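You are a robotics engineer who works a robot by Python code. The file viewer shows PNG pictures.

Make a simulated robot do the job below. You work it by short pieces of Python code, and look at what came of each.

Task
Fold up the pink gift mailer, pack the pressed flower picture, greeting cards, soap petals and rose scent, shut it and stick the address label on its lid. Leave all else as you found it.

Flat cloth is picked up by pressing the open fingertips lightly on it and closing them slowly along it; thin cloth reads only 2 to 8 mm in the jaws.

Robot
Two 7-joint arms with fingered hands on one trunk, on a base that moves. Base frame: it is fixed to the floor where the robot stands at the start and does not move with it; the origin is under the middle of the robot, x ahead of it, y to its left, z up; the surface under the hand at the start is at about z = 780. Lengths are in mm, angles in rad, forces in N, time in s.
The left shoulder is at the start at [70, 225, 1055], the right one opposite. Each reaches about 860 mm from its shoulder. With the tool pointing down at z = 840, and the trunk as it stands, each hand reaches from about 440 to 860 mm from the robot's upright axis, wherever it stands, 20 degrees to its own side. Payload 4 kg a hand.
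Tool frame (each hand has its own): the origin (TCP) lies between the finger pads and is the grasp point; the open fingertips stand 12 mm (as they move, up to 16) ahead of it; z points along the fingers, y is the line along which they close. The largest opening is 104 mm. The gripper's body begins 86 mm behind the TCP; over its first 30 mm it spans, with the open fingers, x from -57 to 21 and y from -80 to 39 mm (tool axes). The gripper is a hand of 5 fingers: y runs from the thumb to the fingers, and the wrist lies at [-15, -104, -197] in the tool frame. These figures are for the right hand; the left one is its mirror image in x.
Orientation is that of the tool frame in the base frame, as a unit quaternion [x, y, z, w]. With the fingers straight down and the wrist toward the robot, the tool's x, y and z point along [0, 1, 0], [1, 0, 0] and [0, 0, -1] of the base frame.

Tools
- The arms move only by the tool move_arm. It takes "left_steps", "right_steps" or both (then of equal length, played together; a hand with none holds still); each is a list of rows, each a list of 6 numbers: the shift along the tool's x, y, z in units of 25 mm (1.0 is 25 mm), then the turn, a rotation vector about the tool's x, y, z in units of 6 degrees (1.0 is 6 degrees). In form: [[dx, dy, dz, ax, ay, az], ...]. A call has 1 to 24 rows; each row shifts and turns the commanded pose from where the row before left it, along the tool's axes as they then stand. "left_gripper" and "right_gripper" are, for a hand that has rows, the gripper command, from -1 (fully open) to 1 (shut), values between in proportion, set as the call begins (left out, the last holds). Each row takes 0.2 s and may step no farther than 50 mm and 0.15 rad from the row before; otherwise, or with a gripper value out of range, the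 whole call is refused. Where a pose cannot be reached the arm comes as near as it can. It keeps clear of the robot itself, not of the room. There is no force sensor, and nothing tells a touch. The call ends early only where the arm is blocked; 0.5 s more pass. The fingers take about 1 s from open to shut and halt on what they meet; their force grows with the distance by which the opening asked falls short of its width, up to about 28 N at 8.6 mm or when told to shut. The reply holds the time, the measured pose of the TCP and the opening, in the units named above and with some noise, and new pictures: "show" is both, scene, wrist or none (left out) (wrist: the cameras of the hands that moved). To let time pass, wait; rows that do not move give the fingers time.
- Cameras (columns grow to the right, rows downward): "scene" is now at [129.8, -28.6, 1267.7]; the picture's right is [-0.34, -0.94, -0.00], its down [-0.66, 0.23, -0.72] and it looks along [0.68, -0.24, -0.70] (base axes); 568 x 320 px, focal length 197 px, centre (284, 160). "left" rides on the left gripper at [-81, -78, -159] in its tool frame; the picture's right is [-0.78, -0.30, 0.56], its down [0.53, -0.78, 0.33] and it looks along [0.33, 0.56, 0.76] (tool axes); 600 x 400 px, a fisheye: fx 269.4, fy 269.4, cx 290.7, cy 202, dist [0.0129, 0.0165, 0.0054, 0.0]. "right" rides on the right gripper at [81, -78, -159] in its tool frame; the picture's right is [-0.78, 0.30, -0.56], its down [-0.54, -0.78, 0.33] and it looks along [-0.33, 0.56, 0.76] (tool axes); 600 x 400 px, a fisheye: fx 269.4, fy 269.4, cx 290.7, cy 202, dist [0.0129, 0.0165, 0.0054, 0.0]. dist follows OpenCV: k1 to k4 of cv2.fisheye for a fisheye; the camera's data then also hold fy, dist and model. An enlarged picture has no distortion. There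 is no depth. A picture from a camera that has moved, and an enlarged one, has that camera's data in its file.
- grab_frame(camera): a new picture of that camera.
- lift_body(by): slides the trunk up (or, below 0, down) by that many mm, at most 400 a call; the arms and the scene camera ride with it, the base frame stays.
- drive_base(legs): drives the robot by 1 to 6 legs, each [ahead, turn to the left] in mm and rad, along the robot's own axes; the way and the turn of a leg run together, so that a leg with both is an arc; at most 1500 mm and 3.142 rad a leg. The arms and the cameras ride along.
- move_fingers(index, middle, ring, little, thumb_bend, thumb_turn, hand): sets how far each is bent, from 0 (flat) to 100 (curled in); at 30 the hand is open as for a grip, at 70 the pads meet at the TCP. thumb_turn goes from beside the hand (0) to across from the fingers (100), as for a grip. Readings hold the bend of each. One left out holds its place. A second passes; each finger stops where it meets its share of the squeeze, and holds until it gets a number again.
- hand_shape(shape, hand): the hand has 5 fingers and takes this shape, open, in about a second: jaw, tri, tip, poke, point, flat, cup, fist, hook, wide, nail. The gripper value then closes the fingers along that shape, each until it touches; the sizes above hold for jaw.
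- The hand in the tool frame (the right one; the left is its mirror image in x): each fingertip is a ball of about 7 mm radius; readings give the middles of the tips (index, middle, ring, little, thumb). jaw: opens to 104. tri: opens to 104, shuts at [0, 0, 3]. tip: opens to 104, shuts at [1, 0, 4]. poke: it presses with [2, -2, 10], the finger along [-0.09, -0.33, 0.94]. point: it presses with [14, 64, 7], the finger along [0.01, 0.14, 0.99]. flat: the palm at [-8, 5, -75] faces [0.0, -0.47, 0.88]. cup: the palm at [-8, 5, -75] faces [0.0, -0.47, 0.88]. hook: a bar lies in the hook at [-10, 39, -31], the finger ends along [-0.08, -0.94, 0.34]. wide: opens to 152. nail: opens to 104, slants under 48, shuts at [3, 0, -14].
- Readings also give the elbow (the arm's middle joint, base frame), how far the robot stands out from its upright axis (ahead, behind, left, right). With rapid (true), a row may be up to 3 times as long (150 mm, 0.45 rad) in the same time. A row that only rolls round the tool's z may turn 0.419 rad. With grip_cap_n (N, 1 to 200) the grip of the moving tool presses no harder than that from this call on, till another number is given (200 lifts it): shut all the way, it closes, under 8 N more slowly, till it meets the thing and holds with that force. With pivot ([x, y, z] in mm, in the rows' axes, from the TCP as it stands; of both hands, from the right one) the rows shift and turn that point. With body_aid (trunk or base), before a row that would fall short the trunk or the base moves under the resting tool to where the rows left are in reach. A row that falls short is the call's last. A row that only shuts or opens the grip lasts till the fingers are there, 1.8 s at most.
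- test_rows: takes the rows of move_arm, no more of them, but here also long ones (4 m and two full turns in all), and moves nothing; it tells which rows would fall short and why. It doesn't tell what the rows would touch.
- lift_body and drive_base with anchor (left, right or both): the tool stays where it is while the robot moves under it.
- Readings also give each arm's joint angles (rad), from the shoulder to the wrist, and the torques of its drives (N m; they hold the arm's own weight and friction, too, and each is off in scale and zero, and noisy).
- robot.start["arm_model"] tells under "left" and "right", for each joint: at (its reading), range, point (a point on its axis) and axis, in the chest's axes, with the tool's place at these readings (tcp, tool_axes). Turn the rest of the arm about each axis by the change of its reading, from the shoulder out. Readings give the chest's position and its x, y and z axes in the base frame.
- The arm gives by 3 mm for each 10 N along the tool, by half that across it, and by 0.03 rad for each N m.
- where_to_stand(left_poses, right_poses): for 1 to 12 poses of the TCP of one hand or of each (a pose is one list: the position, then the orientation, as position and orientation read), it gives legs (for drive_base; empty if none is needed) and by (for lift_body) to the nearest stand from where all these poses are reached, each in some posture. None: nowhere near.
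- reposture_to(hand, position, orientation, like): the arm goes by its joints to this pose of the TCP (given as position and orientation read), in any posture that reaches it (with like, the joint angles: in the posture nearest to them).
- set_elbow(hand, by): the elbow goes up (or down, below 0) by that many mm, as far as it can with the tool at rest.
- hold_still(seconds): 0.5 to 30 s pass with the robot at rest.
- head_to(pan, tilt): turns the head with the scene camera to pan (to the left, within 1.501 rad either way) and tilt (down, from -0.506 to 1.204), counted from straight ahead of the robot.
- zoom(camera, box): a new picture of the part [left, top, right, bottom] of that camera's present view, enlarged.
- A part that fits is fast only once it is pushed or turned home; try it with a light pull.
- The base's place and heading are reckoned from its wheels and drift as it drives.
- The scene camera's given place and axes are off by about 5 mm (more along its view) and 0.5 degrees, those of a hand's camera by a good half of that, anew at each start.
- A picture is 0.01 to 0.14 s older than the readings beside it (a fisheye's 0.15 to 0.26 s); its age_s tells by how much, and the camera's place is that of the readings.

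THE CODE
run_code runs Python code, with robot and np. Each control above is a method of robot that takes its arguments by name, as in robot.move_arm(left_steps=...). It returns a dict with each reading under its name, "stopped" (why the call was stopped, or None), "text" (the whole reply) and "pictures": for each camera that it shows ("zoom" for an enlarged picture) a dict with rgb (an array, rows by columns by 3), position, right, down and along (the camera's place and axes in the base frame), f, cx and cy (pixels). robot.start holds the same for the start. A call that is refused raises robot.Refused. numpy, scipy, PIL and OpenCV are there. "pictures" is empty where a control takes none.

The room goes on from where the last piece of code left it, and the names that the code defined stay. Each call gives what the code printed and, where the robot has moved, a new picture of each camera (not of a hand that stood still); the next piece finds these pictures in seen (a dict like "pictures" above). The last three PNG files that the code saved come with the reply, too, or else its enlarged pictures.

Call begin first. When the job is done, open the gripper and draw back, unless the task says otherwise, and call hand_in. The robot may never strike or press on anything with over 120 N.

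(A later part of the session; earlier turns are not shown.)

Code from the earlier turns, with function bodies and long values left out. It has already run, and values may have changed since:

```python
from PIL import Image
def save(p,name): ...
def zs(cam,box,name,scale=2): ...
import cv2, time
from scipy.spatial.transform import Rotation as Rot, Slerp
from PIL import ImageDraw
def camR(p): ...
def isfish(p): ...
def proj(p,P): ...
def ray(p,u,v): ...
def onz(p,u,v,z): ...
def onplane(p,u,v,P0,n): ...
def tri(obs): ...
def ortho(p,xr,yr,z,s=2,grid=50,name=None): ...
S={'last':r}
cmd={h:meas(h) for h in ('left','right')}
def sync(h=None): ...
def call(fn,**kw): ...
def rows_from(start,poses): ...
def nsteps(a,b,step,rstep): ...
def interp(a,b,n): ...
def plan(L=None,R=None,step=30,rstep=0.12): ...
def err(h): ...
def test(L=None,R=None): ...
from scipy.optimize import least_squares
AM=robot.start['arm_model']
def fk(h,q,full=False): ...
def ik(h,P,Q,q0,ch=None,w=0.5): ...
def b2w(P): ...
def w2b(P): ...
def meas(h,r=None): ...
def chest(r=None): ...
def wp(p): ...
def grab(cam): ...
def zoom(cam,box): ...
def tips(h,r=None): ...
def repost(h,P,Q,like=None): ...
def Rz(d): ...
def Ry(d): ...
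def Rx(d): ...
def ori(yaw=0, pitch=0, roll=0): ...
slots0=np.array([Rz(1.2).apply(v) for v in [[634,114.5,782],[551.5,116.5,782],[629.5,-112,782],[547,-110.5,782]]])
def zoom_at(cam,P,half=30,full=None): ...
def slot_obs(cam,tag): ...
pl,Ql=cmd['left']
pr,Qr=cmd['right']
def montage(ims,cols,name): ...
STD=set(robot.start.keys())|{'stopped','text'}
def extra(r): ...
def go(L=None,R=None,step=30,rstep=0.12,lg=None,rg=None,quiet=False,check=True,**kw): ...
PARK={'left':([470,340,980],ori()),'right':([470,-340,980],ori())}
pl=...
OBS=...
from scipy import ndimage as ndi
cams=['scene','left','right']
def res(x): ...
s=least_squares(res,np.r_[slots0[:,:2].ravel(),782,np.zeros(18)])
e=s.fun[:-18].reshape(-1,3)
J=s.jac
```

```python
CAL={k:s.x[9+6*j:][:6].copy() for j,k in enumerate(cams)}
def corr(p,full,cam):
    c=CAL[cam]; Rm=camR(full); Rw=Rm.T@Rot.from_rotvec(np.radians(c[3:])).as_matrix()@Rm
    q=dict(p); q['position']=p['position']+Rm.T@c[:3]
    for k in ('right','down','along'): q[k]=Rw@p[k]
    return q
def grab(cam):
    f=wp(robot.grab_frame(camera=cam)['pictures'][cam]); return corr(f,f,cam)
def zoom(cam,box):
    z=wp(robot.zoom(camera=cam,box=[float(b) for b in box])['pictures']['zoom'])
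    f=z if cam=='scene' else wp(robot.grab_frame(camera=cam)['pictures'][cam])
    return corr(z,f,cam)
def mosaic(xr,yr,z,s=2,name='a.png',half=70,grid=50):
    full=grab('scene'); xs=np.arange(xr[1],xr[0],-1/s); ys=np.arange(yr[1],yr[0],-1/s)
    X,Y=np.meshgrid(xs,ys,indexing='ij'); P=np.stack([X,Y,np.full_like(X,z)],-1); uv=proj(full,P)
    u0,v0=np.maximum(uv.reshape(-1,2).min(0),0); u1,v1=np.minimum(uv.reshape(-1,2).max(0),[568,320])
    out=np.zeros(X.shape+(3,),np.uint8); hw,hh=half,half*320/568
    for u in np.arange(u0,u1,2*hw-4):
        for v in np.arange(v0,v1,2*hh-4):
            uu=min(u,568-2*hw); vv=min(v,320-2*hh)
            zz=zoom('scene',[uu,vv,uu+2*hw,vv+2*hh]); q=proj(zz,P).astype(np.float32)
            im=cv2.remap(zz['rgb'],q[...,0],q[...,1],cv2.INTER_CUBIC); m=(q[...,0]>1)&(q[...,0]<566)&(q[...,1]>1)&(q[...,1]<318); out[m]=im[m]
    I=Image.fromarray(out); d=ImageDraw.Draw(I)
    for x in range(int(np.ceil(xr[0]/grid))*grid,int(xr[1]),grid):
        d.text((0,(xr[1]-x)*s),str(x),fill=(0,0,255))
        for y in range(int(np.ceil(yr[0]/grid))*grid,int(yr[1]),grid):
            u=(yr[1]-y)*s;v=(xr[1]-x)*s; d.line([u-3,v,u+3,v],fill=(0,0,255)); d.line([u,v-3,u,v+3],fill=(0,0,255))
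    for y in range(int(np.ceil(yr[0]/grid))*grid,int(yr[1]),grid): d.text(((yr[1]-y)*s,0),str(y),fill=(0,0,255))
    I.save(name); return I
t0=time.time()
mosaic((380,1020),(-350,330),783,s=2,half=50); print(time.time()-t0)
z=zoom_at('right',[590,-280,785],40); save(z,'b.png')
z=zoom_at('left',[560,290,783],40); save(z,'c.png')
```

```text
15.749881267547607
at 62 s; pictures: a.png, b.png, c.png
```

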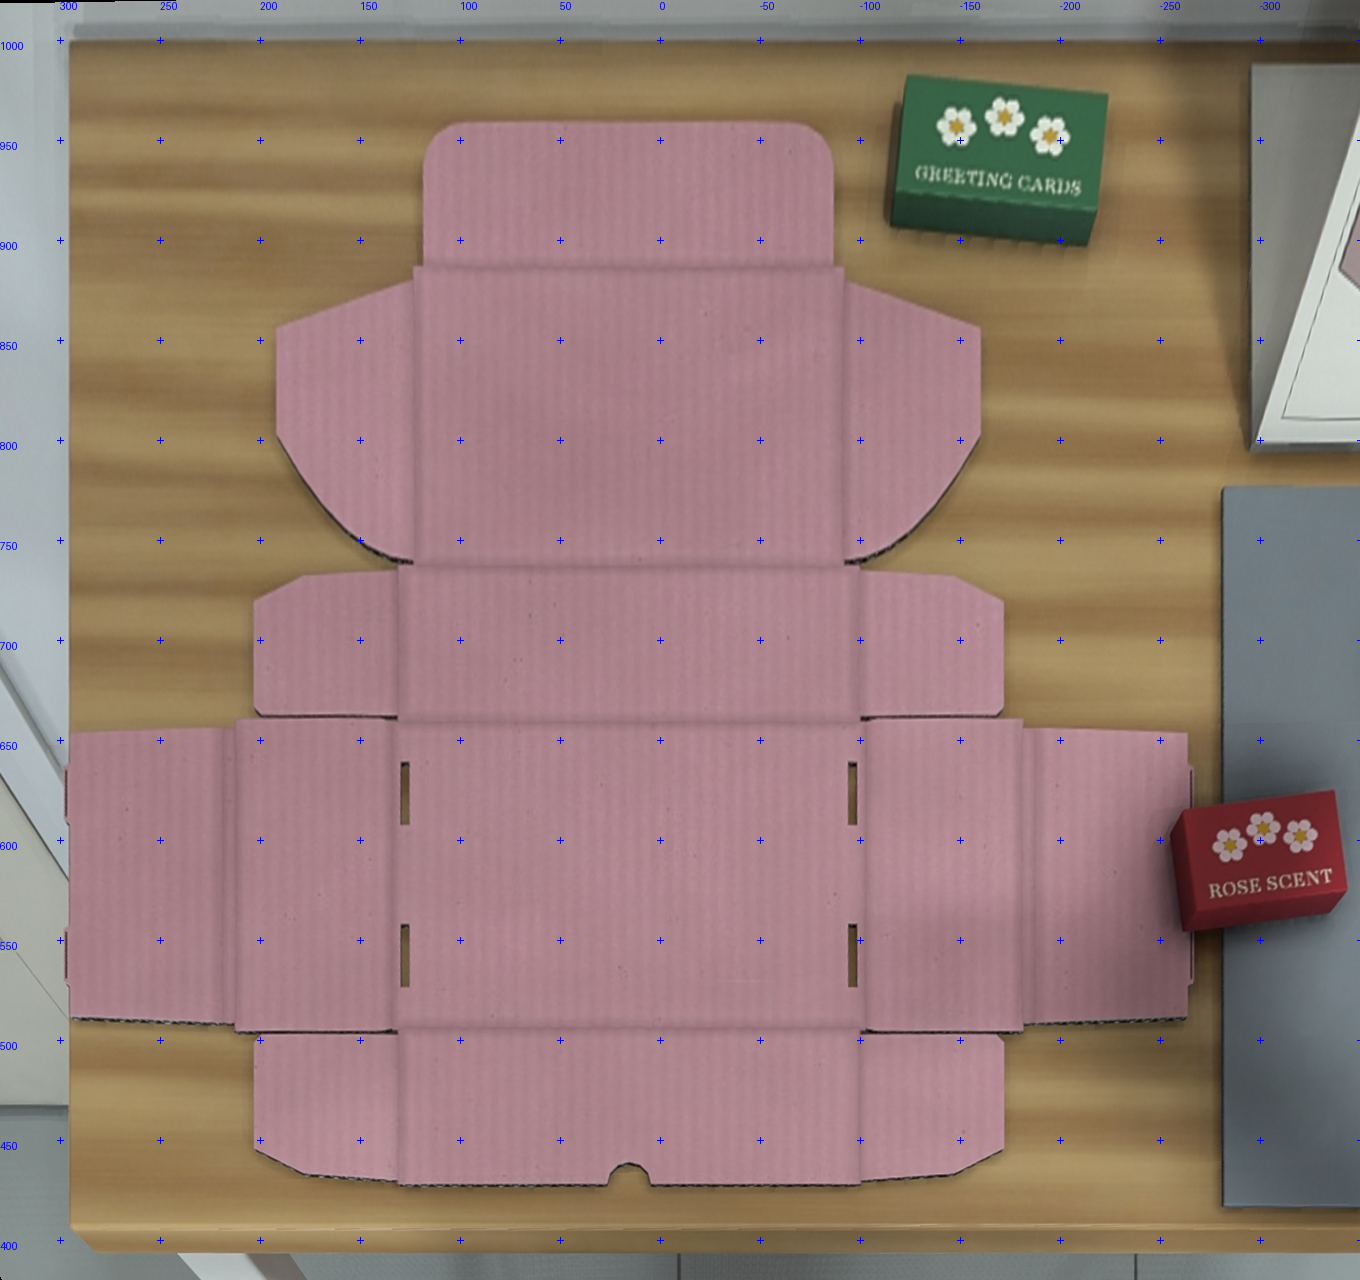

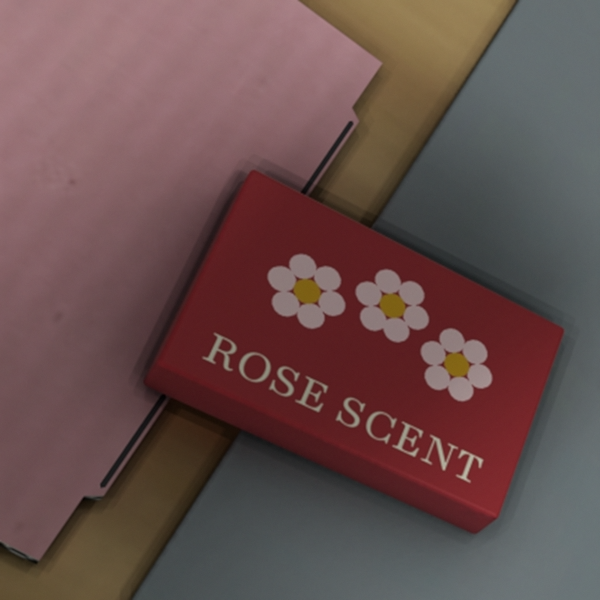

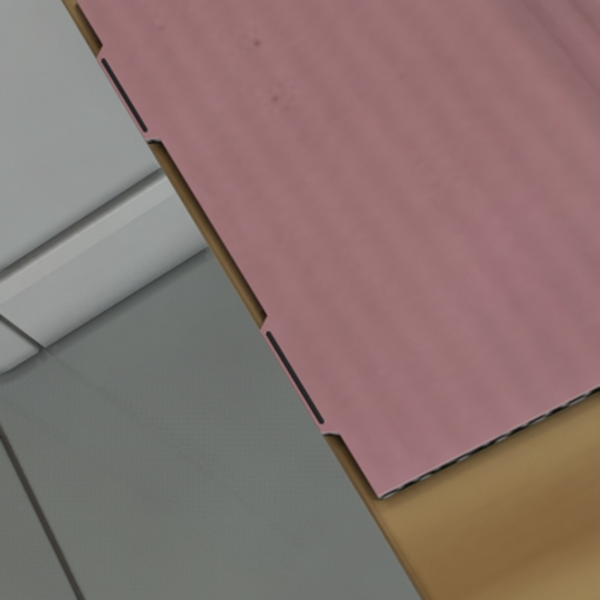

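```python
FT={}
for b in (0,10,20,30,40,50,60,70,85,100):
    r=call('move_fingers',hand='right',index=b,middle=b,ring=b,little=b,thumb_bend=0,thumb_turn=0)
    FT[b]=np.array(r['right_fingertips']); print(b,r['right_bend'],r['right_fingertips'])
call('move_fingers',hand='right',index=0,middle=0,ring=0,little=0)
for tt in (0,50,100):
    for tb in (0,30,50,70,100):
        r=call('move_fingers',hand='right',thumb_bend=tb,thumb_turn=tt); print('thumb',tb,tt,r['right_bend'][4:],r['right_fingertips'][4])
for sh in ('jaw','tri','tip','nail'):
    call('hand_shape',shape=sh,hand='right')
    for g in (-1,-0.5,0,0.5,0.75,1):
        r=call('move_arm',right_steps=[[0]*6],right_gripper=g); print(sh,g,r['right_opening'],r['right_bend'],r['right_fingertips'])
for sh in ('poke','point','flat','hook','jaw'):
    r=call('hand_shape',shape=sh,hand='right'); print(sh,r['right_bend'],r['right_fingertips'])
```

```text
0 [18.0, 5.0, 0.0, 18.0, 3.0, 69.0] [[10.4, 75.3, -4.9], [-9.9, 99.4, -14.1], [-32.6, 97.4, -24.5], [-48.9, 64.2, -24.1], [45.8, -77.4, -15.8]]
10 [10.0, 10.0, 10.0, 9.0, 4.0, 28.0] [[8.5, 84.0, -11.4], [-10.1, 92.8, -7.8], [-31.2, 85.3, -12.8], [-48.6, 69.8, -28.4], [93.6, -62.9, -54.0]]
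20 [20.0, 20.0, 20.0, 20.0, 6.0, 0.0] [[6.6, 71.0, -4.0], [-10.8, 77.6, 0.9], [-29.6, 74.1, -4.2], [-46.3, 63.2, -24.4], [107.0, -44.2, -89.4]]
30 [30.0, 30.0, 30.0, 29.0, 4.0, 0.0] [[5.6, 59.6, 2.6], [-10.8, 59.6, 4.0], [-27.3, 60.7, 0.9], [-44.0, 56.9, -19.9], [106.4, -45.1, -89.3]]
40 [30.0, 40.0, 40.0, 40.0, 4.0, 0.0] [[5.9, 56.9, 3.3], [-11.3, 46.0, 3.7], [-28.4, 46.3, 0.7], [-43.0, 47.1, -13.5], [106.4, -45.1, -89.3]]
50 [45.0, 49.0, 50.0, 42.0, 4.0, 0.0] [[5.3, 38.8, 4.6], [-12.0, 33.7, 3.9], [-28.2, 33.9, -0.1], [-44.0, 44.9, -13.5], [106.4, -45.1, -89.3]]
60 [60.0, 60.0, 60.0, 45.0, 4.0, 0.0] [[5.4, 20.4, 3.5], [-10.9, 20.0, 3.7], [-28.3, 20.9, -0.3], [-46.9, 39.9, -12.1], [106.4, -45.1, -89.3]]
70 [70.0, 70.0, 70.0, 55.0, 4.0, 0.0] [[5.8, 7.2, 4.3], [-11.3, 7.3, 4.1], [-28.4, 8.2, 0.1], [-42.5, 25.1, -8.8], [106.4, -45.1, -89.3]]
85 [78.0, 81.0, 81.0, 67.0, 4.0, 0.0] [[4.7, -10.2, -10.5], [-9.9, -13.2, -17.8], [-23.9, -15.6, -20.7], [-40.8, 10.1, -10.1], [106.4, -45.1, -89.3]]
100 [88.0, 94.0, 93.0, 75.0, 4.0, 0.0] [[4.5, -17.1, -33.2], [-10.3, -15.8, -47.3], [-23.0, -19.7, -49.5], [-40.7, -6.2, -15.3], [106.4, -45.1, -89.3]]
thumb 0 0 [3.0, 0.0] [106.4, -45.1, -89.3]
thumb 30 0 [28.0, 1.0] [108.4, -29.1, -80.5]
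thumb 50 0 [40.0, 10.0] [100.7, -4.4, -72.5]
thumb 70 0 [33.0, 10.0] [93.0, 13.3, -65.5]
thumb 100 0 [99.0, 24.0] [52.7, 40.9, -51.9]
thumb 0 50 [16.0, 41.0] [77.9, -66.0, -32.0]
thumb 30 50 [31.0, 51.0] [70.1, -55.1, -21.2]
thumb 50 50 [32.0, 57.0] [69.0, -44.1, -17.2]
thumb 70 50 [32.0, 50.0] [63.6, -18.8, -11.3]
thumb 100 50 [100.0, 25.0] [35.2, 34.6, -36.3]
thumb 0 100 [7.0, 47.0] [71.7, -70.9, -30.4]
thumb 30 100 [31.0, 97.0] [2.2, -59.0, 1.0]
thumb 50 100 [32.0, 100.0] [-2.0, -48.0, 4.6]
thumb 70 100 [32.0, 100.0] [-2.0, -15.8, 5.1]
thumb 100 100 [79.0, 86.0] [4.9, 16.9, -4.9]
jaw -1 101.6 [31.0, 30.0, 30.0, 30.0, 30.0, 97.0] [[5.6, 57.8, 2.5], [-10.6, 58.6, 4.5], [-28.2, 58.3, 0.6], [-42.3, 56.6, -18.9], [0.5, -60.1, 2.2]]
jaw -0.5 78.6 [40.0, 40.0, 40.0, 40.0, 40.0, 99.0] [[5.8, 45.1, 3.6], [-11.2, 45.7, 3.8], [-26.8, 46.5, -0.2], [-43.1, 48.2, -14.2], [-0.6, -45.0, 3.2]]
jaw 0 46.8 [52.0, 51.0, 50.0, 50.0, 53.0, 100.0] [[5.5, 30.8, 4.1], [-10.5, 31.7, 3.7], [-26.6, 33.8, -0.4], [-41.7, 35.9, -12.5], [0.3, -29.0, 3.5]]
jaw 0.5 25.6 [61.0, 61.0, 60.0, 60.0, 61.0, 100.0] [[5.9, 18.6, 3.9], [-9.8, 19.7, 4.3], [-27.3, 20.4, -0.7], [-42.7, 23.5, -12.8], [0.7, -18.3, 2.6]]
jaw 0.75 13.9 [68.0, 65.0, 65.0, 65.0, 65.0, 100.0] [[6.2, 11.9, 3.1], [-11.3, 14.1, 4.4], [-28.0, 13.7, -0.3], [-43.2, 16.3, -11.9], [0.4, -10.9, 1.6]]
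jaw 1 0.0 [71.0, 71.0, 71.0, 71.0, 71.0, 100.0] [[10.4, 2.0, 2.9], [-11.5, 3.9, 2.9], [-26.7, 2.6, -0.3], [-41.3, 6.2, -11.9], [-0.1, 4.1, 0.7]]
tri -1 98.0 [30.0, 30.0, 95.0, 96.0, 34.0, 98.0] [[8.7, 58.1, 3.2], [-7.9, 58.9, 4.7], [-25.0, -7.6, -55.6], [-36.2, -8.2, -61.8], [0.3, -59.1, 2.8]]
tri -0.5 74.3 [41.0, 41.0, 96.0, 96.0, 42.0, 99.0] [[9.8, 44.8, 4.0], [-9.1, 44.7, 4.7], [-25.0, -8.2, -56.1], [-36.2, -8.2, -61.8], [-0.5, -42.5, 2.9]]
tri 0 49.8 [49.0, 50.0, 95.0, 96.0, 53.0, 100.0] [[8.6, 32.1, 3.8], [-9.2, 33.3, 4.2], [-25.0, -7.5, -54.9], [-36.2, -8.2, -61.8], [0.5, -32.9, 2.7]]
tri 0.5 25.4 [61.0, 61.0, 95.0, 96.0, 61.0, 100.0] [[8.7, 18.3, 4.0], [-8.9, 19.6, 3.3], [-25.0, -7.5, -54.9], [-36.9, -8.6, -61.4], [-0.5, -19.1, 2.9]]
tri 0.75 13.5 [66.0, 66.0, 95.0, 96.0, 65.0, 100.0] [[8.1, 12.8, 4.2], [-8.8, 13.0, 3.1], [-24.6, -7.1, -55.9], [-36.9, -8.6, -61.4], [0.0, -11.8, 1.3]]
tri 1 0.0 [71.0, 71.0, 96.0, 98.0, 70.0, 100.0] [[7.1, 2.5, 4.3], [-7.1, 1.9, 2.3], [-24.5, -7.0, -56.2], [-36.4, -8.1, -64.2], [1.2, -3.7, 1.7]]
tip -1 95.7 [32.0, 93.0, 95.0, 97.0, 34.0, 98.0] [[0.8, 55.7, 2.8], [-8.9, -4.1, -47.0], [-25.1, -7.4, -55.9], [-37.5, -8.8, -62.3], [0.4, -59.2, 0.7]]
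tip -0.5 75.2 [40.0, 93.0, 95.0, 96.0, 41.0, 99.0] [[-0.1, 45.4, 4.3], [-8.9, -4.1, -47.0], [-25.5, -7.0, -54.3], [-36.5, -7.8, -62.2], [-0.4, -46.5, 3.5]]
tip 0 49.6 [50.0, 93.0, 95.0, 96.0, 52.0, 100.0] [[-0.3, 31.6, 4.0], [-8.9, -4.1, -47.0], [-25.4, -8.0, -55.8], [-36.5, -7.8, -62.2], [-1.0, -34.7, 3.5]]
tip 0.5 26.5 [61.0, 93.0, 95.0, 96.0, 60.0, 100.0] [[0.6, 19.5, 3.5], [-8.9, -4.1, -47.0], [-24.3, -7.1, -55.1], [-36.2, -7.4, -61.6], [-0.6, -18.4, 2.5]]
tip 0.75 10.6 [65.0, 93.0, 95.0, 96.0, 66.0, 100.0] [[1.1, 13.4, 3.2], [-8.9, -4.1, -47.0], [-24.3, -7.1, -55.1], [-35.7, -7.5, -61.9], [-0.2, -14.1, 2.8]]
tip 1 0.0 [71.0, 94.0, 96.0, 97.0, 70.0, 100.0] [[1.7, -0.1, 3.5], [-8.7, -3.7, -49.3], [-25.4, -6.9, -57.4], [-35.2, -8.3, -62.7], [-1.1, -7.7, 2.7]]
nail -1 99.9 [32.0, 93.0, 95.0, 96.0, 33.0, 97.0] [[0.3, 55.2, 1.9], [-9.4, -3.6, -47.6], [-25.1, -6.9, -55.4], [-36.1, -8.1, -61.3], [0.2, -58.8, 1.6]]
nail -0.5 84.2 [56.0, 100.0, 100.0, 100.0, 60.0, 100.0] [[2.4, 16.5, 7.3], [-9.0, -1.8, -58.0], [-25.0, -4.7, -65.4], [-36.9, -5.4, -70.8], [1.4, -17.3, 2.2]]
nail 0 51.0 [58.0, 93.0, 95.0, 96.0, 38.0, 100.0] [[1.0, 31.5, -12.5], [-9.0, -4.0, -46.6], [-25.1, -7.2, -55.4], [-35.6, -8.5, -61.6], [0.1, -32.9, -13.2]]
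nail 0.5 26.1 [71.0, 93.0, 95.0, 96.0, 50.0, 100.0] [[1.6, 20.4, -13.7], [-8.8, -3.0, -48.0], [-25.1, -7.2, -55.4], [-37.7, -7.8, -61.8], [2.2, -21.1, -15.1]]
nail 0.75 13.1 [74.0, 93.0, 95.0, 96.0, 50.0, 100.0] [[3.2, 13.1, -13.5], [-8.8, -3.0, -48.0], [-25.0, -7.0, -56.4], [-36.0, -8.2, -62.2], [1.6, -14.3, -15.2]]
nail 1 0.0 [77.0, 94.0, 96.0, 97.0, 51.0, 100.0] [[7.8, 2.0, -14.3], [-8.8, -2.6, -49.3], [-25.5, -7.0, -57.1], [-36.1, -7.9, -63.6], [2.6, -6.0, -16.4]]
poke [68.0, 91.0, 92.0, 92.0, 100.0, 93.0] [[2.0, 5.2, 5.4], [-8.9, -2.9, -43.5], [-24.5, -7.0, -50.7], [-38.5, -8.9, -56.1], [10.9, 1.1, -38.7]]
point [27.0, 98.0, 97.0, 96.0, 96.0, 58.0] [[13.7, 65.0, -1.0], [-10.7, -6.8, -53.3], [-25.0, -10.3, -57.6], [-37.0, -9.9, -60.4], [19.3, 32.2, -26.3]]
flat [3.0, 6.0, 9.0, 15.0, 33.0, 20.0] [[11.5, 93.8, -21.9], [-10.2, 99.1, -10.6], [-31.6, 88.0, -14.0], [-56.0, 66.4, -26.9], [42.4, 55.1, -47.4]]
hook [55.0, 47.0, 52.0, 61.0, 76.0, 14.0] [[8.5, 36.2, -13.8], [-9.4, 40.7, -7.0], [-28.3, 36.6, -12.6], [-47.2, 25.5, -29.2], [49.8, 49.0, -43.2]]
jaw [30.0, 32.0, 32.0, 33.0, 33.0, 92.0] [[6.3, 59.2, 3.4], [-11.6, 55.7, 4.7], [-27.2, 57.2, 0.0], [-44.2, 55.3, -18.7], [7.8, -54.2, 4.0]]
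at 134 s; pictures: scene, right
```

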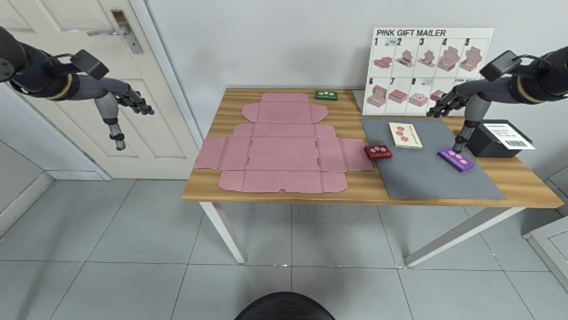

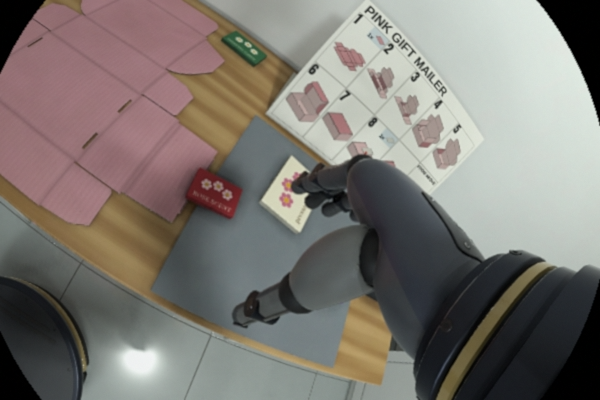

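```python
def planeview(p,O,eu,ev,ur,vr,s=3,grid=20):
    us=np.arange(ur[0],ur[1],1/s); vs=np.arange(vr[0],vr[1],1/s); U,V=np.meshgrid(us,vs)
    P=np.asarray(O)+U[...,None]*np.asarray(eu)+V[...,None]*np.asarray(ev); uv=proj(p,P).astype(np.float32)
    I=Image.fromarray(cv2.remap(p['rgb'],uv[...,0],uv[...,1],cv2.INTER_CUBIC)); d=ImageDraw.Draw(I)
    for a in range(int(np.ceil(ur[0]/grid))*grid,int(ur[1]),grid):
        d.text(((a-ur[0])*s,0),str(a),fill=(255,0,0))
        for b in range(int(np.ceil(vr[0]/grid))*grid,int(vr[1]),grid):
            u=(a-ur[0])*s; v=(b-vr[0])*s; d.line([u-2,v,u+2,v],fill=(255,0,0)); d.line([u,v-2,u,v+2],fill=(255,0,0))
    for b in range(int(np.ceil(vr[0]/grid))*grid,int(vr[1]),grid): d.text((0,(b-vr[0])*s),str(b),fill=(255,0,0))
    return np.array(I)
def zbox(P,half):
    f=grab('scene'); u,v=proj(f,P); hh=half*320/568
    u=np.clip(u,half,568-half); v=np.clip(v,hh,320-hh); return zoom('scene',[u-half,v-hh,u+half,v+hh])
print(S['last']['right_joint angles'])
for rl in (-25,25): print(rl,ori(70,0,rl).as_matrix().T)
go(R=([580,-110,1000],ori(70,0,25)))
print(S['last']['right_joint angles'])
```

```text
[2.091, 1.442, -1.695, 2.147, -1.726, 1.375, -2.405]
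-25 [[-0.85  0.31 -0.42]
 [ 0.34  0.94  0.  ]
 [ 0.4  -0.14 -0.91]]
25 [[-0.85  0.31  0.42]
 [ 0.34  0.94 -0.  ]
 [-0.4   0.14 -0.91]]
chunk 0 of 11 right hand would fall short: row 7, 8, 9, 10, 11 (row 7: joint 7 at its end (1 is at the shoulder); short by 10.0 mm and 0.052 rad; another posture of the arm reaches the last pose; with body_aid the robot looks for a place from which the rows are in reach)
right fingertips at the last pose, as now bent (base frame): [[722.0, 134.0, 1000.0], [732.0, 123.0, 992.0], [743.0, 111.0, 989.0], [759.0, 94.0, 999.0], [643.0, 49.0, 999.0]]
Traceback (most recent call last):
  File "code16", line 17, in <module>
    go(R=([580,-110,1000],ori(70,0,25)))
    ~~^^^^^^^^^^^^^^^^^^^^^^^^^^^^^^^^^^
  File "code12", line 12, in go
    print('chunk',i,'of',n,t[:900]); raise RuntimeError('out of reach')
                                     ^^^^^^^^^^^^^^^^^^^^^^^^^^^^^^^^^^
RuntimeError: out of reach
at 134 s; pictures: scene
```

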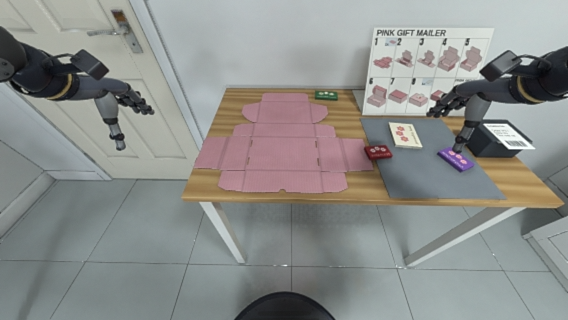

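```python
def joints(h): return np.array(S['last'][h+'_joint angles'])
qA=np.array([2.0,1.3,-1.7,2.1,-1.75,1.3,-2.3]); qB=np.array([2.0,1.3,-1.7,2.1,1.39,-1.3,0.84])
RG=np.array(AM['right']['range'])
def margin(q): return np.minimum(q-RG[:,0],RG[:,1]-q).min()
for P in ([560,-100,830],[620,-200,860]):
  for yaw in (-30,0,30,60,90,120):
    for pt in (-20,0,30,60,90):
        a,ea=ik('right',P,ori(yaw,pt),qA); b,eb=ik('right',P,ori(yaw,pt),qB)
        print(P,yaw,pt,'A',a,round(ea),' B',b,round(eb))
```

```text
[560, -100, 830] -30 -20 A [ 1.72  0.52 -1.79  1.63 -1.75  1.45 -1.47] 0  B [ 1.72  0.52 -1.79  1.63  1.4  -1.45  1.68] 0
[560, -100, 830] -30 0 A [ 1.68  0.49 -1.79  1.84 -2.13  1.6  -1.21] 0  B [ 1.68  0.49 -1.79  1.84  1.01 -1.6   1.93] 0
[560, -100, 830] -30 30 A [ 1.53  0.36 -1.87  1.96 -2.7   1.98 -1.04] 0  B [ 1.53  0.36 -1.87  1.96  0.44 -1.98  2.1 ] 0
[560, -100, 830] -30 60 A [ 1.83 -0.17 -2.57  1.85 -2.37  2.01 -0.37] 12  B [ 0.86  0.34 -1.49  1.84 -0.83 -2.01  1.5 ] 0
[560, -100, 830] -30 90 A [ 1.77 -0.11 -2.57  1.72 -2.62  2.01 -0.58] 107  B [ 0.81  0.3  -1.64  1.5  -1.32 -2.01  1.64] 0
[560, -100, 830] 0 -20 A [ 1.71  0.56 -1.77  1.64 -1.73  1.3  -2.01] 0  B [ 1.71  0.56 -1.77  1.64  1.41 -1.3   1.13] 0
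[560, -100, 830] 0 0 A [ 1.66  0.66 -1.77  1.94 -2.2   1.28 -1.7 ] 0  B [ 1.66  0.66 -1.77  1.94  0.94 -1.28  1.44] 0
[560, -100, 830] 0 30 A [ 1.95  0.45 -2.4   2.18 -2.86  1.35 -0.87] 0  B [ 1.43  0.71 -1.8   2.18  0.12 -1.46  1.74] 0
[560, -100, 830] 0 60 A [-0.04  0.25 -0.17  2.1  -2.86  0.34 -3.  ] 79  B [ 1.32  0.61 -2.08  2.09 -0.61 -1.72  1.99] 0
[560, -100, 830] 0 90 A [-0.02  0.23 -0.27  1.69 -2.86 -0.6  -3.  ] 92  B [ 1.21  0.44 -2.24  1.71 -1.07 -2.01  2.14] 0
[560, -100, 830] 30 -20 A [ 1.68  0.58 -1.74  1.6  -1.63  1.2  -2.6 ] 0  B [ 1.68  0.58 -1.74  1.6   1.51 -1.2   0.54] 0
[560, -100, 830] 30 0 A [ 1.66  0.77 -1.77  1.89 -2.    0.92 -2.35] 0  B [ 1.66  0.77 -1.77  1.89  1.14 -0.92  0.79] 0
[560, -100, 830] 30 30 A [ 1.04  0.97 -1.32  2.13 -2.86  0.72 -2.06] 0  B [ 1.25  0.99 -1.56  2.13  0.2  -0.69  1.26] 0
[560, -100, 830] 30 60 A [ 0.06  0.51 -0.36  2.04 -2.86  0.18 -2.91] 0  B [ 1.36  0.93 -2.08  2.04 -1.06 -0.98  2.33] 0
[560, -100, 830] 30 90 A [ 0.06  0.39 -0.43  1.66 -2.86 -0.66 -3.  ] 3  B [ 1.42  0.5  -2.57  1.67 -1.23 -1.85  2.67] 0
[560, -100, 830] 60 -20 A [ 1.72  0.58 -1.8   1.65 -1.57  1.12 -3.  ] 27  B [ 1.63  0.57 -1.66  1.53  1.64 -1.21 -0.08] 0
[560, -100, 830] 60 0 A [ 1.87  0.74 -2.06  1.82 -1.57  0.6  -3.  ] 22  B [ 1.55  0.79 -1.63  1.72  1.62 -0.86 -0.12] 0
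[560, -100, 830] 60 30 A [ 1.87  0.89 -2.32  1.84 -2.34 -0.2  -2.38] 0  B [ 1.12  1.   -1.32  1.84  1.83 -0.39 -0.58] 0
[560, -100, 830] 60 60 A [ 1.2   1.01 -1.77  1.71 -2.26 -0.63 -2.79] 0  B [ 1.2   1.01 -1.77  1.72  0.88  0.63  0.35] 0
[560, -100, 830] 60 90 A [ 0.89  0.78 -1.6   1.37 -2.25 -1.25 -2.87] 0  B [ 0.89  0.78 -1.6   1.38  0.89  1.25  0.27] 0
[560, -100, 830] 90 -20 A [ 2.24  0.3  -2.57  1.91 -1.62  0.36 -3.  ] 88  B [ 1.57  0.53 -1.58  1.44  1.75 -1.32 -0.67] 0
[560, -100, 830] 90 0 A [ 2.17  0.52 -2.57  1.94 -1.77  0.09 -3.  ] 87  B [ 1.41  0.69 -1.4   1.47  1.91 -1.17 -0.86] 0
[560, -100, 830] 90 30 A [ 1.86  0.65 -2.43  1.4  -2.8  -0.91 -2.03] 0  B [ 1.01  0.75 -0.99  1.4   2.22 -1.12 -1.25] 0
[560, -100, 830] 90 60 A [ 1.42  0.73 -2.05  1.18 -2.65 -1.25 -2.24] 0  B [ 1.42  0.73 -2.05  1.18  0.5   1.25  0.9 ] 0
[560, -100, 830] 90 90 A [ 1.08  0.53 -1.8   0.82 -2.43 -1.7  -2.29] 0  B [ 1.08  0.53 -1.8   0.82  0.72  1.7   0.86] 0
[560, -100, 830] 120 -20 A [ 2.22  0.31 -2.57  2.02 -2.1   0.31 -3.  ] 128  B [ 1.54  0.47 -1.53  1.36  1.81 -1.48 -1.2 ] 0
[560, -100, 830] 120 0 A [ 1.87  0.33 -2.57  1.07 -2.86 -1.28 -2.13] 76  B [ 1.39  0.51 -1.32  1.19  2.   -1.55 -1.4 ] 0
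[560, -100, 830] 120 30 A [ 1.71  0.33 -2.48  0.82 -2.86 -1.6  -2.12] 0  B [ 1.19  0.42 -1.02  0.82  2.23 -1.77 -1.63] 0
[560, -100, 830] 120 60 A [ 1.29  0.27 -1.95  0.33 -2.86 -2.01 -1.97] 9  B [ 1.19  0.28 -1.32  0.33  2.86 -2.01 -1.85] 9
[560, -100, 830] 120 90 A [ 1.03  0.29 -1.41  0.4  -2.86 -2.01 -1.79] 37  B [ 0.97  0.27 -1.09  0.39  0.    2.01  1.42] 36
[620, -200, 860] -30 -20 A [ 1.76  0.64 -1.78  1.42 -1.7   1.42 -1.81] 0  B [ 1.75  0.64 -1.78  1.42  1.44 -1.42  1.33] 0
[620, -200, 860] -30 0 A [ 1.74  0.69 -1.8   1.71 -2.1   1.45 -1.51] 0  B [ 1.74  0.69 -1.8   1.71  1.04 -1.45  1.63] 0
[620, -200, 860] -30 30 A [ 1.6   0.65 -1.85  1.94 -2.76  1.71 -1.23] 0  B [ 1.6   0.65 -1.85  1.94  0.38 -1.71  1.91] 0
[620, -200, 860] -30 60 A [ 1.79  0.27 -2.51  1.88 -2.86  1.97 -0.64] 0  B [ 1.48  0.53 -2.07  1.88 -0.18 -1.99  2.05] 0
[620, -200, 860] -30 90 A [ 1.73  0.15 -2.57  1.63 -2.86  2.01 -0.63] 80  B [ 1.08  0.51 -1.85  1.55 -1.   -2.01  1.88] 0
[620, -200, 860] 0 -20 A [ 1.73  0.67 -1.75  1.4  -1.64  1.3  -2.37] 0  B [ 1.73  0.67 -1.75  1.4   1.5  -1.3   0.77] 0
[620, -200, 860] 0 0 A [ 1.73  0.83 -1.78  1.75 -2.05  1.11 -2.05] 0  B [ 1.73  0.83 -1.78  1.75  1.09 -1.11  1.09] 0
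[620, -200, 860] 0 30 A [ 1.74  0.93 -2.    2.05 -2.86  1.06 -1.45] 6  B [ 1.48  0.98 -1.72  2.06  0.22 -1.1   1.56] 0
[620, -200, 860] 0 60 A [ 0.1   0.31 -0.04  2.   -2.86  0.4  -3.  ] 43  B [ 1.37  0.93 -1.97  2.03 -0.64 -1.32  2.05] 0
[620, -200, 860] 0 90 A [ 0.09  0.29 -0.13  1.64 -2.86 -0.52 -3.  ] 55  B [ 1.42  0.61 -2.4   1.67 -0.95 -1.9   2.43] 0
[620, -200, 860] 30 -20 A [ 1.69  0.68 -1.68  1.34 -1.52  1.26 -2.97] 0  B [ 1.69  0.67 -1.68  1.34  1.62 -1.26  0.17] 0
[620, -200, 860] 30 0 A [ 1.68  0.9  -1.72  1.65 -1.69  0.88 -2.83] 0  B [ 1.68  0.9  -1.72  1.65  1.45 -0.88  0.31] 0
[620, -200, 860] 30 30 A [ 1.4   1.14 -1.6   1.9  -2.47  0.36 -2.29] 0  B [ 1.4   1.14 -1.6   1.9   0.67 -0.36  0.85] 0
[620, -200, 860] 30 60 A [ 0.27  0.85 -0.44  1.85 -2.41 -0.01 -2.98] 0  B [ 1.64  1.06 -2.28  1.85 -1.27 -0.82  2.77] 0
[620, -200, 860] 30 90 A [ 0.3   0.7  -0.59  1.52 -2.51 -0.78 -3.  ] 0  B [ 1.51  0.69 -2.57  1.52 -1.29 -1.71  2.96] 0
[620, -200, 860] 60 -20 A [ 1.93  0.68 -2.04  1.63 -1.57  0.98 -3.  ] 71  B [ 1.63  0.64 -1.59  1.25  1.73 -1.33 -0.43] 0
[620, -200, 860] 60 0 A [ 2.1   0.79 -2.34  1.78 -1.57  0.45 -3.  ] 65  B [ 1.51  0.85 -1.48  1.42  1.84 -1.04 -0.53] 0
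[620, -200, 860] 60 30 A [ 2.02  0.87 -2.53  1.52 -2.65 -0.57 -1.99] 0  B [ 1.03  1.   -1.02  1.52  2.15 -0.74 -0.98] 0
[620, -200, 860] 60 60 A [ 1.41  1.02 -1.94  1.4  -2.44 -0.87 -2.4 ] 0  B [ 1.41  1.02 -1.94  1.4   0.7   0.87  0.74] 0
[620, -200, 860] 60 90 A [ 1.03  0.81 -1.65  1.08 -2.25 -1.4  -2.56] 0  B [ 1.03  0.81 -1.65  1.08  0.89  1.4   0.58] 0
[620, -200, 860] 90 -20 A [ 2.23  0.52 -2.57  1.87 -1.82  0.46 -3.  ] 126  B [ 1.59  0.58 -1.52  1.14  1.81 -1.47 -1.  ] 0
[620, -200, 860] 90 0 A [ 2.18  0.71 -2.57  1.87 -1.93  0.15 -3.  ] 129  B [ 1.44  0.69 -1.31  1.11  1.99 -1.42 -1.16] 0
[620, -200, 860] 90 30 A [ 1.79  0.64 -2.42  0.94 -2.86 -1.31 -1.94] 0  B [ 1.16  0.7  -0.95  0.94  2.27 -1.47 -1.43] 0
[620, -200, 860] 90 60 A [ 1.4   0.61 -2.1   0.61 -2.59 -1.67 -2.02] 0  B [ 1.4   0.61 -2.1   0.61  0.55  1.67  1.12] 0
[620, -200, 860] 90 90 A [ 1.1   0.35 -1.93  0.13 -2.15 -2.01 -1.88] 12  B [ 1.09  0.35 -1.84  0.13  0.9   2.    1.27] 12
[620, -200, 860] 120 -20 A [ 2.18  0.56 -2.57  1.95 -2.31  0.37 -3.  ] 171  B [ 1.58  0.52 -1.49  1.05  1.83 -1.64 -1.52] 0
[620, -200, 860] 120 0 A [ 1.53  0.21 -2.57  0.03 -2.86 -1.98 -2.06] 66  B [ 1.48  0.46 -1.29  0.72  1.97 -1.8  -1.72] 0
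[620, -200, 860] 120 30 A [ 1.54  0.29 -2.45  0.2  -2.86 -2.01 -2.07] 21  B [ 1.49  0.32 -1.85  0.2   2.86 -2.01 -2.01] 21
[620, -200, 860] 120 60 A [ 1.36  0.43 -1.94  0.31 -2.86 -2.01 -1.91] 58  B [ 1.27  0.43 -1.3   0.31  2.86 -2.01 -1.81] 58
[620, -200, 860] 120 90 A [ 1.08  0.41 -1.29  0.32 -2.86 -2.01 -1.61] 77  B [ 1.03  0.39 -0.97  0.31  0.    2.01  1.58] 76
at 134 s; pictures: none, as the robot has not moved
```

```python
go(L=([500,300,1030],ori()),R=([500,-300,1030],ori()))
for h in ('left','right'):
    q=joints(h); q2=q.copy(); q2[4]+=np.pi; q2[5]*=-1; q2[6]+=np.pi
    r=repost(h,meas(h)[0],ori(),like=q2); print(h,q2,joints(h),meas(h)[0],extra(r))
go(R=([580,-110,1000],ori(70,0,25)))
print(joints('right'))
ims=[]
def sideview():
    p,Q=meas('right'); M=Q.as_matrix(); z=zbox(p-70*M[:,2],95)
    return planeview(z,p,-M[:,1],M[:,2],(-120,140),(-210,40),s=2)
for sh,g in (('jaw',-1),('jaw',0.9),('point',None),('poke',None),('tip',0.9),('flat',None)):
    call('hand_shape',shape=sh,hand='right')
    if g is not None: call('move_arm',right_steps=[[0]*6],right_gripper=g)
    call('hold_still',seconds=0.5); ims.append(sideview())
montage(ims,3,'a.png')
```

```text
left at [ 494.66  301.25 1031.2 ] err [-5.34  1.25  1.2 ] [ 0.13 -0.22 -0.02] open 103.9
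right at [ 499.43 -296.87 1031.3 ] err [-0.57  3.13  1.3 ] [ 0.25 -0.03  0.3 ] open 103.8
left [ 2.12  1.17 -1.64  2.    1.47 -1.43  0.82] [ 2.06  1.18 -1.56  2.    1.47 -1.46  0.81] [ 494.78  301.96 1030.5 ] {}
right [ 2.19  1.22 -1.7   2.01  1.49 -1.44  0.81] [ 2.15  1.22 -1.66  2.02  1.48 -1.46  0.83] [ 500.03 -296.49 1031.4 ] {}
right at [ 578.21 -109.8  1000.8 ] err [-1.79  0.2   0.8 ] [-0.07  0.49  0.4 ] open 103.8
[ 1.72  0.56 -1.44  1.06  2.29 -1.51 -0.48]
at 164 s; pictures: scene, right, left, a.png
```

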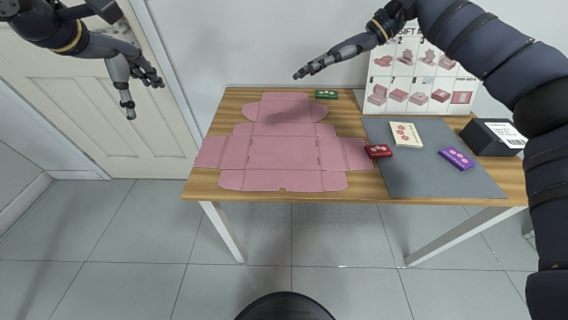

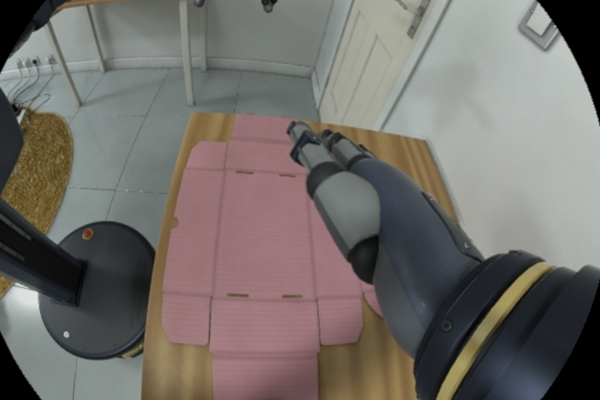

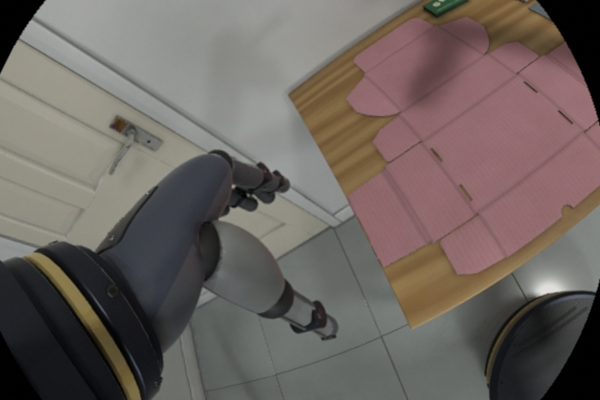

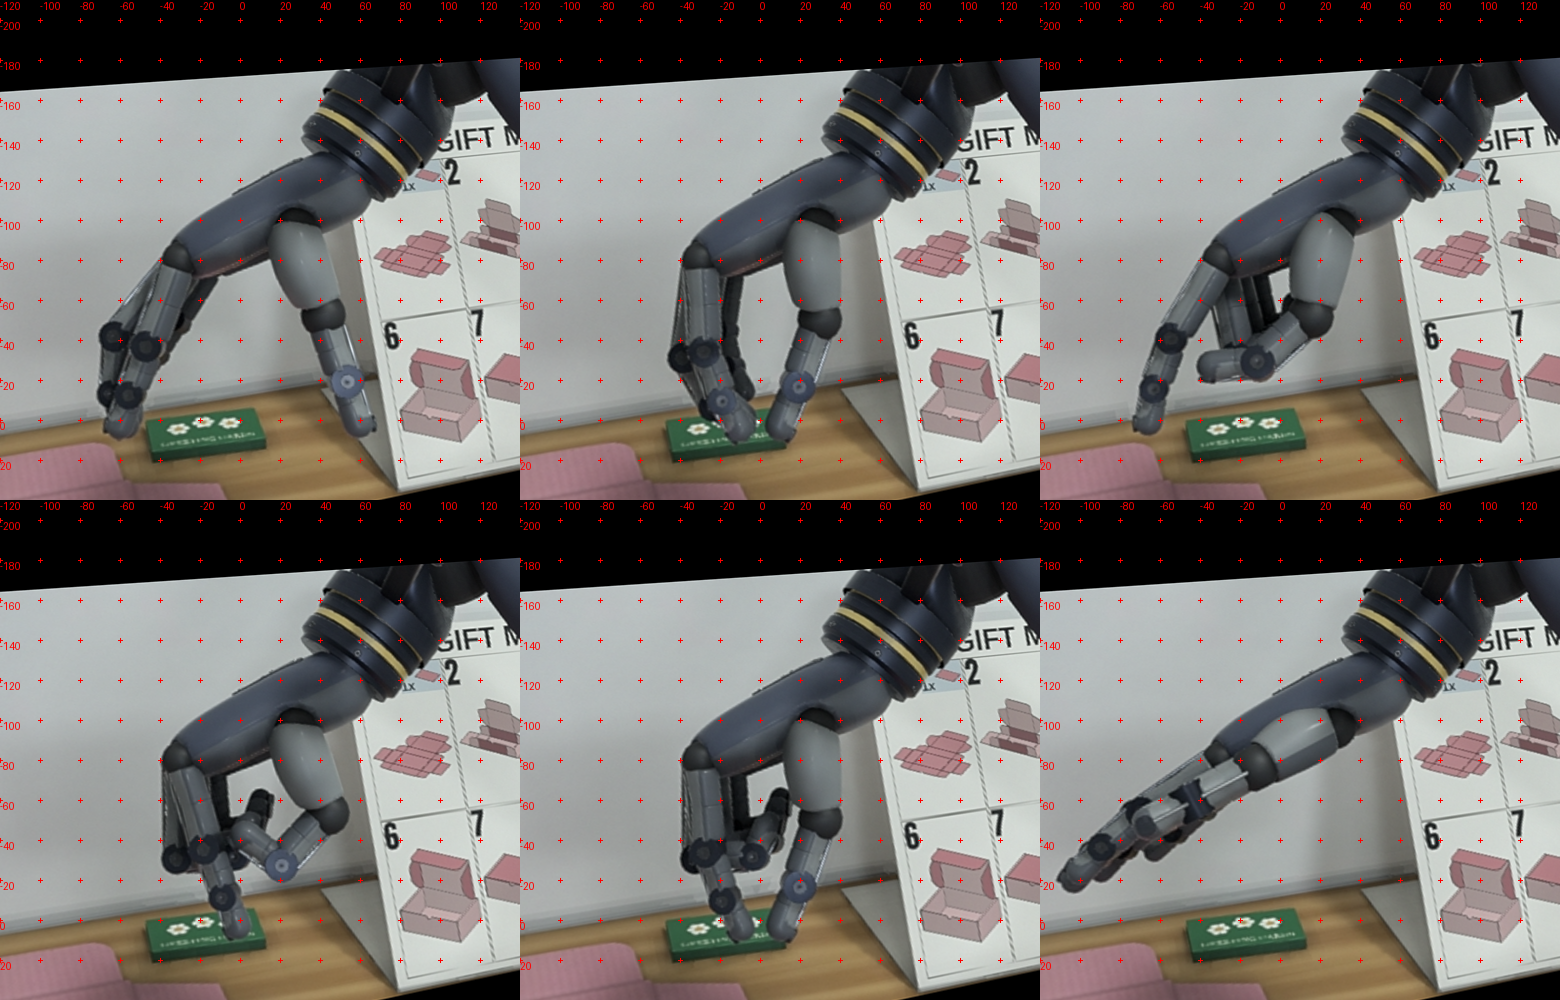

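```python
def fix(h,P=None,Q=None,tol=0.8,n=2):
    # closed-loop correction in free air
    P=cmd[h][0] if P is None else np.asarray(P,float); Q=cmd[h][1] if Q is None else Q
    for i in range(n):
        p,R=meas(h)
        if np.linalg.norm(p-P)<tol and (R.inv()*Q).magnitude()<0.006: break
        cmd[h]=(p,R); go(**{'L' if h=='left' else 'R':(P,Q)},quiet=True,check=False)
    cmd[h]=(P.copy(),Q)
def G(h,*a,**k):
    g=k.pop('g',None)
    if g is not None: k['lg' if h=='left' else 'rg']=g
    return go(**{'L' if h=='left' else 'R':a[0]},**k)
def grip(h,g,cap=None,n=1):
    a={h+'_steps':[[0]*6]*n,h+'_gripper':g}
    if cap: a['grip_cap_n']=cap
    r=call('move_arm',**a); print(h,'opening',r[h+'_opening'],extra(r)); return r
def shape(h,s): return call('hand_shape',shape=s,hand=h)
def gval(mm): return 1-2*mm/102.
shape('right','tri')
G('right',([583.5,-297,860],ori(7.7)),g=gval(75)); fix('right')
G('right',([583.5,-297,815],ori(7.7))); fix('right'); print(tips('right'))
z=zoom_at('right',[583.5,-297,795],110); save(z,'a.png')
ortho(z,(520,650),(-360,-230),795.5,s=5,grid=10,name='b.png')
```

```text
right at [ 583.6  -296.52  858.1 ] err [ 0.1   0.48 -1.9 ] [0.27 0.24 0.1 ] open 75.1
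right at [ 584.99 -297.66  814.3 ] err [ 1.49 -0.66 -0.7 ] [ 0.19 -0.37  0.1 ] open 75.1
[[ 627.34 -283.09  811.23]
 [ 628.64 -299.97  811.04]
 [ 579.98 -322.81  870.49]
 [ 580.95 -334.85  877.07]
 [ 537.74 -303.94  812.02]]
at 171 s; pictures: scene, right, a.png, b.png
```

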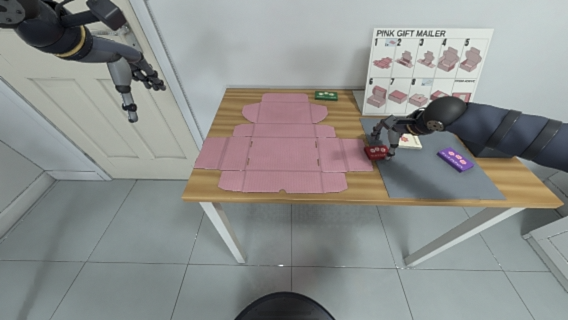

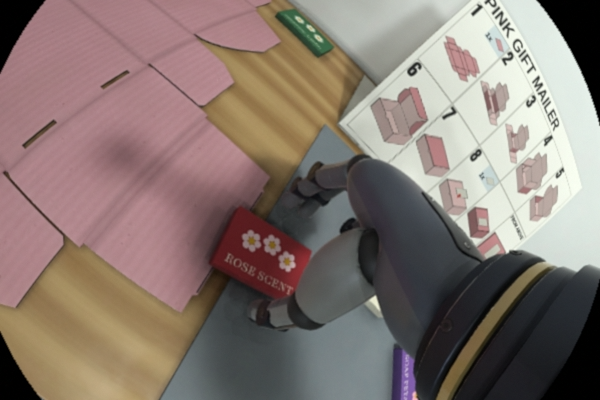

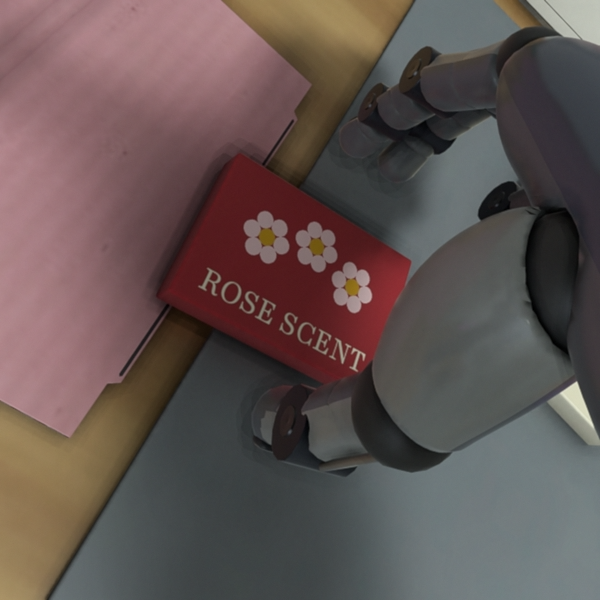

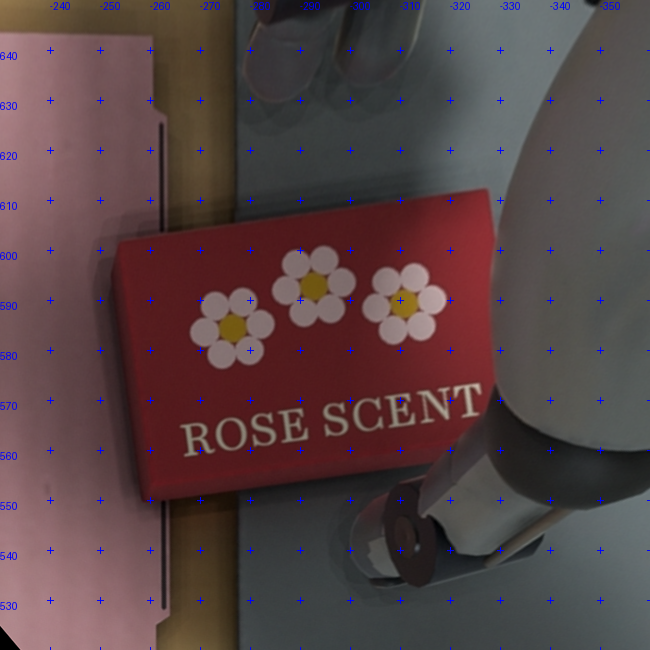

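```python
G('right',([583,-294.5,796],ori(7.7)),step=8)
grip('right',1,cap=8)
G('right',([583,-294.5,830],ori(7.7)),step=10)
print(S['last']['right_opening'])
if S['last']['right_opening']>35:
    G('right',([520,-385,830],ori(0)),step=20); fix('right')
    G('right',([520,-385,797.5],ori(0)),step=8)
    grip('right',gval(75))
    G('right',([520,-385,900],ori(0)),step=20)
```

```text
right at [ 582.33 -295.89  796.7 ] err [-0.67 -1.39  0.7 ] [-0.4   0.22  0.1 ] open 75.1
right opening 46.0 {}
right at [ 582.22 -294.4   830.8 ] err [-0.78  0.1   0.8 ] [-0.4   0.22  0.1 ] open 44.8
44.8
right at [ 516.61 -385.14  832.7 ] err [-3.39 -0.14  2.7 ] [-0.28 -0.23  0.23] open 44.8
right at [ 520.88 -382.68  796.6 ] err [ 0.88  2.32 -0.9 ] [-0.32 -0.07  0.23] open 43.9
right opening 78.1 {}
right at [ 521.47 -383.51  898.1 ] err [ 1.47  1.49 -1.9 ] [-0.38 -0.16  0.23] open 78.2
at 183 s; pictures: scene, right
```

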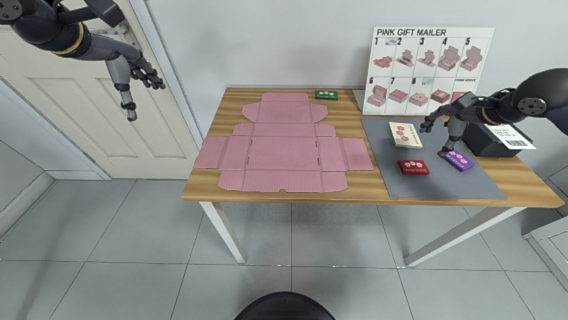

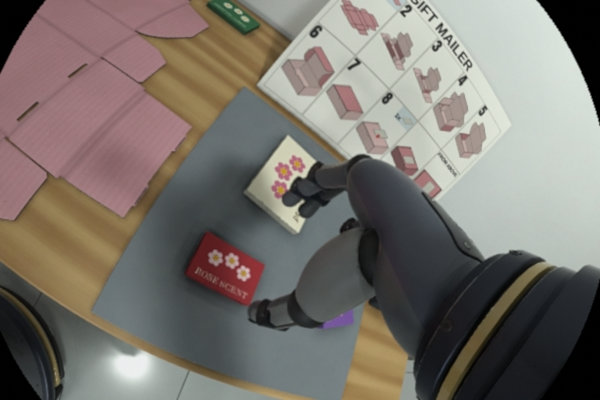

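```python
z1=zoom_at('right',[560,-255,785],50); save(z1,'a.png')
z2=zbox([580,-200,785],48); Image.fromarray(z2['rgb']).resize((1136,640),Image.LANCZOS).save('b.png')
a=np.array(ortho(z1,(490,670),(-300,-160),783,s=4,grid=20)); b=np.array(ortho(z2,(490,670),(-300,-160),783,s=4,grid=20)); montage([a,b],2,'c.png')
```

```text
at 183 s; pictures: a.png, b.png, c.png
```

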